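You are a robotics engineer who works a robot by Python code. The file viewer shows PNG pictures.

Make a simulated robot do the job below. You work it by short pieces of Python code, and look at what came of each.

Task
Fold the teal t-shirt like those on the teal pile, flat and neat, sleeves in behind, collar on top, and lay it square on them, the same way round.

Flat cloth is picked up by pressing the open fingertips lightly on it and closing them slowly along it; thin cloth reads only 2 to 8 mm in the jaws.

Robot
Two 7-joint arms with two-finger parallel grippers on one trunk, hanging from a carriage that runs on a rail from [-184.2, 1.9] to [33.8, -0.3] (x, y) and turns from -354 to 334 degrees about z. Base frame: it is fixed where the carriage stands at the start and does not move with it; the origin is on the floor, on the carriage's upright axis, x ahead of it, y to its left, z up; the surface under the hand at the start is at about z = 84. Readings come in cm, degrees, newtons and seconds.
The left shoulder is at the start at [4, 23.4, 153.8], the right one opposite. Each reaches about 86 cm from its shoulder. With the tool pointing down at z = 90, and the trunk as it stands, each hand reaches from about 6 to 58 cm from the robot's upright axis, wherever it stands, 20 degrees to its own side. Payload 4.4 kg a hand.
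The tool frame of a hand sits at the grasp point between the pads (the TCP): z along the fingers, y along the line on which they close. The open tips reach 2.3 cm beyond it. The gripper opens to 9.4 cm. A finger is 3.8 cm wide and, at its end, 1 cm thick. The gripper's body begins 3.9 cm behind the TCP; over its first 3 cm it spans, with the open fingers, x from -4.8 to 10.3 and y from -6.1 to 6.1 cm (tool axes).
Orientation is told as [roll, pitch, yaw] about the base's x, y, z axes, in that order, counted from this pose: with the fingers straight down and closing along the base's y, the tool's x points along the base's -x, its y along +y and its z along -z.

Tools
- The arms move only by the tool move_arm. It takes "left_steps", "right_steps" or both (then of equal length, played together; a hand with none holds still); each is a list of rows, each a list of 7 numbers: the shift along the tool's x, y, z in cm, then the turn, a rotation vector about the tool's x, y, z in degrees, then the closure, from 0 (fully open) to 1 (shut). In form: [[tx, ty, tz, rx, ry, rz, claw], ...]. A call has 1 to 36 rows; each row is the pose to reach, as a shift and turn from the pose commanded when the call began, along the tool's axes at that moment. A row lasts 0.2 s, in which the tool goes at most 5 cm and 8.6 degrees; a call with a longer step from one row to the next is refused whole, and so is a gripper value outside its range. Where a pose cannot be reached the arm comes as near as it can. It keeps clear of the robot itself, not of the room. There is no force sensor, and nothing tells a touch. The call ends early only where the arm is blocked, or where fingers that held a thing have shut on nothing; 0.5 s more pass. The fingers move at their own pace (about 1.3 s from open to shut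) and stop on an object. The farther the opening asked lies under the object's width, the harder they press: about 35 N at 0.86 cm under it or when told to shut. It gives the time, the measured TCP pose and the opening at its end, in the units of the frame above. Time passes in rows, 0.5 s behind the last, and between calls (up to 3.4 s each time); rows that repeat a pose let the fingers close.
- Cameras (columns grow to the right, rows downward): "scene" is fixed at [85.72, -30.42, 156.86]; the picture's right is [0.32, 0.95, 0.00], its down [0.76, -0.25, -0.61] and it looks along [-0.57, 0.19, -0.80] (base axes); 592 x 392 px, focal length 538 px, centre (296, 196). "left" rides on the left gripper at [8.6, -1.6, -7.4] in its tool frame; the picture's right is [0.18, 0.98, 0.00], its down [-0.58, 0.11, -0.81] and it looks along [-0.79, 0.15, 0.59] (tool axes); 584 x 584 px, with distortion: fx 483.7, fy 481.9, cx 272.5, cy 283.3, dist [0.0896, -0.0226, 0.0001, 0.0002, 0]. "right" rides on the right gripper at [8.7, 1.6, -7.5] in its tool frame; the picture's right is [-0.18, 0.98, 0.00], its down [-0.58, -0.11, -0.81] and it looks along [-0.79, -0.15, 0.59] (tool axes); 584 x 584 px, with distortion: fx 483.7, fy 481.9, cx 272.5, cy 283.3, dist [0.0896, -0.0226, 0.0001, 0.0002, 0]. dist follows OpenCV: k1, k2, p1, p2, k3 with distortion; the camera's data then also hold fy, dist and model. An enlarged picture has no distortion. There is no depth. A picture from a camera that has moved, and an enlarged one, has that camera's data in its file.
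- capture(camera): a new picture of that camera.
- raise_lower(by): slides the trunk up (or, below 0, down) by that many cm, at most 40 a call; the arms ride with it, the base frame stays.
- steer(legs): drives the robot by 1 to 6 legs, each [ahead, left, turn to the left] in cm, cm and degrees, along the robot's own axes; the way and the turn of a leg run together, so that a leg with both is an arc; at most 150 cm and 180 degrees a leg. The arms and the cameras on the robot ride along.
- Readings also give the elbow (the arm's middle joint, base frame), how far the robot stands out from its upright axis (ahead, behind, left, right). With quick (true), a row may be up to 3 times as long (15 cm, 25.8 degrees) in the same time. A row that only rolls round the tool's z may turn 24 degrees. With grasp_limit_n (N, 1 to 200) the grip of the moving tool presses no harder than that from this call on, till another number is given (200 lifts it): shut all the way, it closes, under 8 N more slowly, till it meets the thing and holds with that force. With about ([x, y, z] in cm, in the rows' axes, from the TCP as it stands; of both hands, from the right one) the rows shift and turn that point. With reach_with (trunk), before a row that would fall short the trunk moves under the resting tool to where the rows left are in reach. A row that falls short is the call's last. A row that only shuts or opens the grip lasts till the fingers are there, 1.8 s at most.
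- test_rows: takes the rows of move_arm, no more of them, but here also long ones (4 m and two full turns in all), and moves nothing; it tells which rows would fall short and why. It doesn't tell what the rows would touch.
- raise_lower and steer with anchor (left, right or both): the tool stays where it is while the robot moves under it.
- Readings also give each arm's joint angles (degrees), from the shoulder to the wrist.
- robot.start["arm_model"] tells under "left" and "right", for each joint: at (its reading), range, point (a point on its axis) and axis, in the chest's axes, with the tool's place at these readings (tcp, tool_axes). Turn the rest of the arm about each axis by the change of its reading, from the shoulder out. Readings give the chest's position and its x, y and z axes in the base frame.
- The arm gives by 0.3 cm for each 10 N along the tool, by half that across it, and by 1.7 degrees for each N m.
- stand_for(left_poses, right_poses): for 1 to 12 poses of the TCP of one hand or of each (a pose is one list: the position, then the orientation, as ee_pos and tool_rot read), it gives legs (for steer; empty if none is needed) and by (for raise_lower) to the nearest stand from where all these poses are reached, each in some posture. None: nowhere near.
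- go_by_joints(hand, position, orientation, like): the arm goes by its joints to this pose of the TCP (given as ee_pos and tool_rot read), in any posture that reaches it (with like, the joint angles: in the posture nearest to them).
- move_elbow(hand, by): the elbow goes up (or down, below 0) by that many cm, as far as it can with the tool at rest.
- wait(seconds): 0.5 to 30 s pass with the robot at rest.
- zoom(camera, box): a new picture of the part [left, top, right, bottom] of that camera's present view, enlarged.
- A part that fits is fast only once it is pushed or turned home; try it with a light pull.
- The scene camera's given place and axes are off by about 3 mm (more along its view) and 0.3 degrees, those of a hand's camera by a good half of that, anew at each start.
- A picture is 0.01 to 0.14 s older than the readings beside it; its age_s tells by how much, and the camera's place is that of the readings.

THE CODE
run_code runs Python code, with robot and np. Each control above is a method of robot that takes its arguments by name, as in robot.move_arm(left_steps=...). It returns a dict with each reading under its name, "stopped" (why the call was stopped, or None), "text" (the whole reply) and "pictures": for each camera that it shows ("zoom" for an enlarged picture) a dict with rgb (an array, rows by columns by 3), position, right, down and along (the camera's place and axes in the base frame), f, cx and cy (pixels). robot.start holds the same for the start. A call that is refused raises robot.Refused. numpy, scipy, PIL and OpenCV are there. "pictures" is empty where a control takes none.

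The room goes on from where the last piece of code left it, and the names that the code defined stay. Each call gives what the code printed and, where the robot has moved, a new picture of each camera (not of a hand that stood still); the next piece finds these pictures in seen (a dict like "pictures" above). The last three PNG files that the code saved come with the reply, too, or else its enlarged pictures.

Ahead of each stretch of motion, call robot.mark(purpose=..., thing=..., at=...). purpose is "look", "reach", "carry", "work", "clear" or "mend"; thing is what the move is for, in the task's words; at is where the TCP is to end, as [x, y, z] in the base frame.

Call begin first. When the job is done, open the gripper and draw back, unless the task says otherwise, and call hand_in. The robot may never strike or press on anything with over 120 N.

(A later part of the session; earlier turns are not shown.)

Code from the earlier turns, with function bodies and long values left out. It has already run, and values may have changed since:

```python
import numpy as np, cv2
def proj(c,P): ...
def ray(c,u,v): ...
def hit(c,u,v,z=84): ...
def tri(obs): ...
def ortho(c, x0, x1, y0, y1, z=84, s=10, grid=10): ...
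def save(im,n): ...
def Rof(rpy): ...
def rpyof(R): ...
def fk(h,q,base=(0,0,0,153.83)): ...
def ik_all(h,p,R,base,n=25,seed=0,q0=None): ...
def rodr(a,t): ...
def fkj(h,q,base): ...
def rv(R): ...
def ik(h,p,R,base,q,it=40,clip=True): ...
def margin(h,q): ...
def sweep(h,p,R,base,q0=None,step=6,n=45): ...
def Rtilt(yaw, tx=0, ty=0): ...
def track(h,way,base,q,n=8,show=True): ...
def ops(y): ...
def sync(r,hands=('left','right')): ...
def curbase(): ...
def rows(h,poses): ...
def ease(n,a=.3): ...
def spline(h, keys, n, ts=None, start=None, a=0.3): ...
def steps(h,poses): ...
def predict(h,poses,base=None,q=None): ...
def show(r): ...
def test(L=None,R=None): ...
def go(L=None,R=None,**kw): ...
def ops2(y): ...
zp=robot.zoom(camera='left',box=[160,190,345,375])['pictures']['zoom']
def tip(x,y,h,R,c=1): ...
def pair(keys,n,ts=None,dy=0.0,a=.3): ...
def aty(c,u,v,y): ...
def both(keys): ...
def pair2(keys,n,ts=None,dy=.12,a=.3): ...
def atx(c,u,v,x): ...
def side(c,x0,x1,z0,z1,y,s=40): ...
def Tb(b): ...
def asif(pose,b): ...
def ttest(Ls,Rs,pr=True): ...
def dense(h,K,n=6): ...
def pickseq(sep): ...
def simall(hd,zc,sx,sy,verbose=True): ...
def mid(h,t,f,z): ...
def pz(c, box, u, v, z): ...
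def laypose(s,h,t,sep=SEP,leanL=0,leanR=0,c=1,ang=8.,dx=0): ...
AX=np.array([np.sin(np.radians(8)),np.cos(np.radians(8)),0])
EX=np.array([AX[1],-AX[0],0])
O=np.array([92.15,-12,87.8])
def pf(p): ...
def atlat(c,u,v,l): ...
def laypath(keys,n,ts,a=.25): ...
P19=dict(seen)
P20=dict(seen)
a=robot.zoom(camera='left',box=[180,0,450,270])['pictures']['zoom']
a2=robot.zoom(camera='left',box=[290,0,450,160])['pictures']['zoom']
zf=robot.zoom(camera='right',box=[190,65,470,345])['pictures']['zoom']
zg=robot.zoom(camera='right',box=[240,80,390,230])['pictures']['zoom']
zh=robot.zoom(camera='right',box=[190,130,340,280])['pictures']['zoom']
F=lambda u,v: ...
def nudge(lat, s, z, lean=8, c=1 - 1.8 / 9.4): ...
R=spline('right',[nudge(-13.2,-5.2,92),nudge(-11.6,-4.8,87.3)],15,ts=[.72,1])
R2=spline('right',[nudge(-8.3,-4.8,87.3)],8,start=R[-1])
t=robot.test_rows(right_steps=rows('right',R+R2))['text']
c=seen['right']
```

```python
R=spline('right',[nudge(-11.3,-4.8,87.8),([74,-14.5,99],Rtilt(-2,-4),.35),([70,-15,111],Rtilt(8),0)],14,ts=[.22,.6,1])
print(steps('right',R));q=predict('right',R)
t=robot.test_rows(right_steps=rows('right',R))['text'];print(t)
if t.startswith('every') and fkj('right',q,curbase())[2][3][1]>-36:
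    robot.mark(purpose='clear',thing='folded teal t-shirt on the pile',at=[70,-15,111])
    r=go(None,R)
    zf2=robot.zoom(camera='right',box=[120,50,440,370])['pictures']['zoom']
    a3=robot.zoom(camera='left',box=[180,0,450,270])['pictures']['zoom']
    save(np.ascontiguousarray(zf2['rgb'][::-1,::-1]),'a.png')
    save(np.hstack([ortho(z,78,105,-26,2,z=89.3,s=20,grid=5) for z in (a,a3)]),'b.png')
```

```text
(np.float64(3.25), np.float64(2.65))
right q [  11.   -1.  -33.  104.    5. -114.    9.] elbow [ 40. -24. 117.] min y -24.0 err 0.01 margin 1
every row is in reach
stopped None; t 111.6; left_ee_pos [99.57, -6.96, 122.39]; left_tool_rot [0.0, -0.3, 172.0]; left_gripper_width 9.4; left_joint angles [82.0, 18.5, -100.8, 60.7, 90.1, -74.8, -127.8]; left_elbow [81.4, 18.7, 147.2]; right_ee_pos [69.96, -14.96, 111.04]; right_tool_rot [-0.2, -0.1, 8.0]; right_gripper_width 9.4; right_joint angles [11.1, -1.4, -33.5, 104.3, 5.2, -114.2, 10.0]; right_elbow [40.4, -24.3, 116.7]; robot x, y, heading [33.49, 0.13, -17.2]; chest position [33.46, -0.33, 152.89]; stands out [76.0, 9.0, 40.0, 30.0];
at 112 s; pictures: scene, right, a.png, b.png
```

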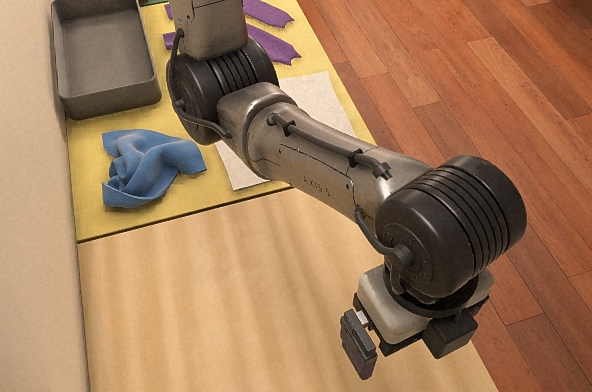

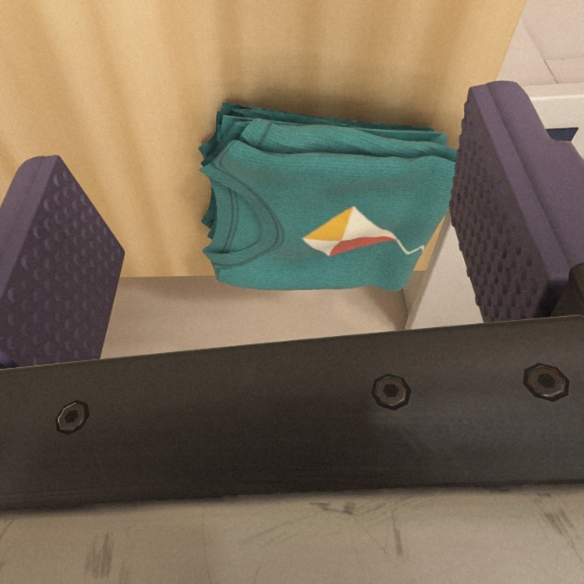

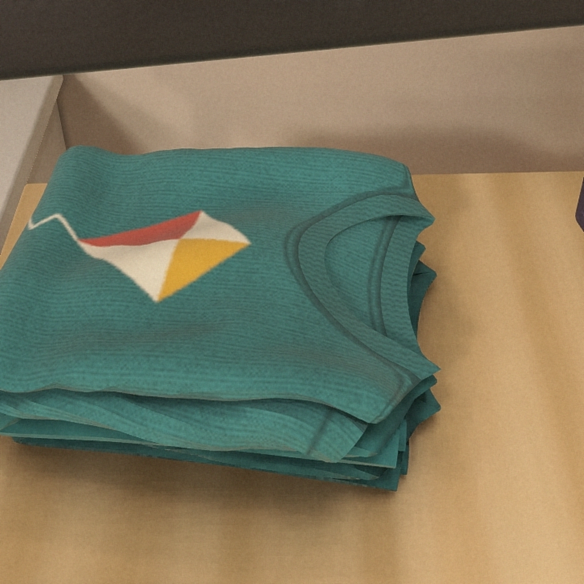

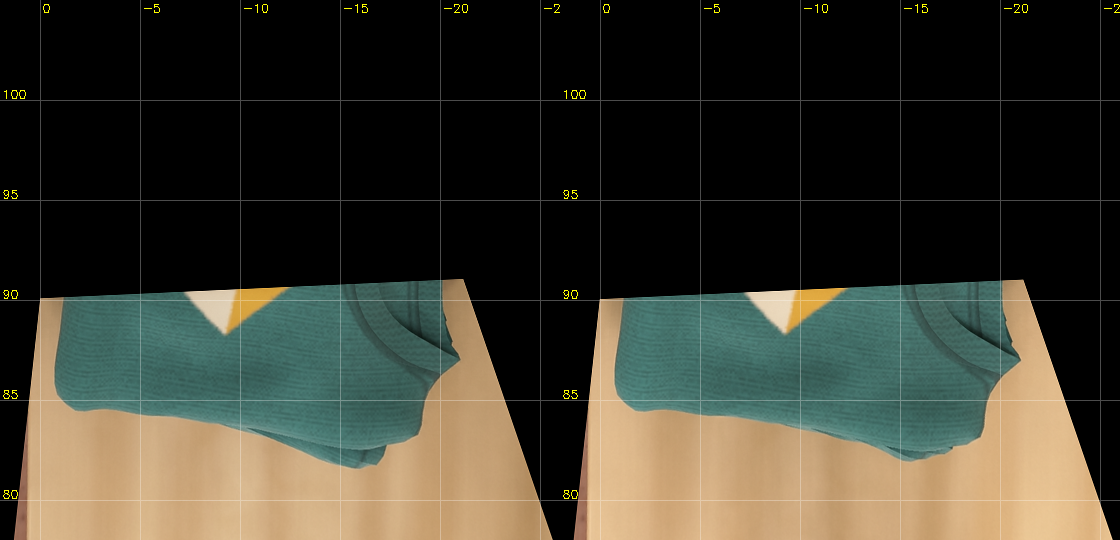

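Request:
hand_in()

```text
Handed in.
```

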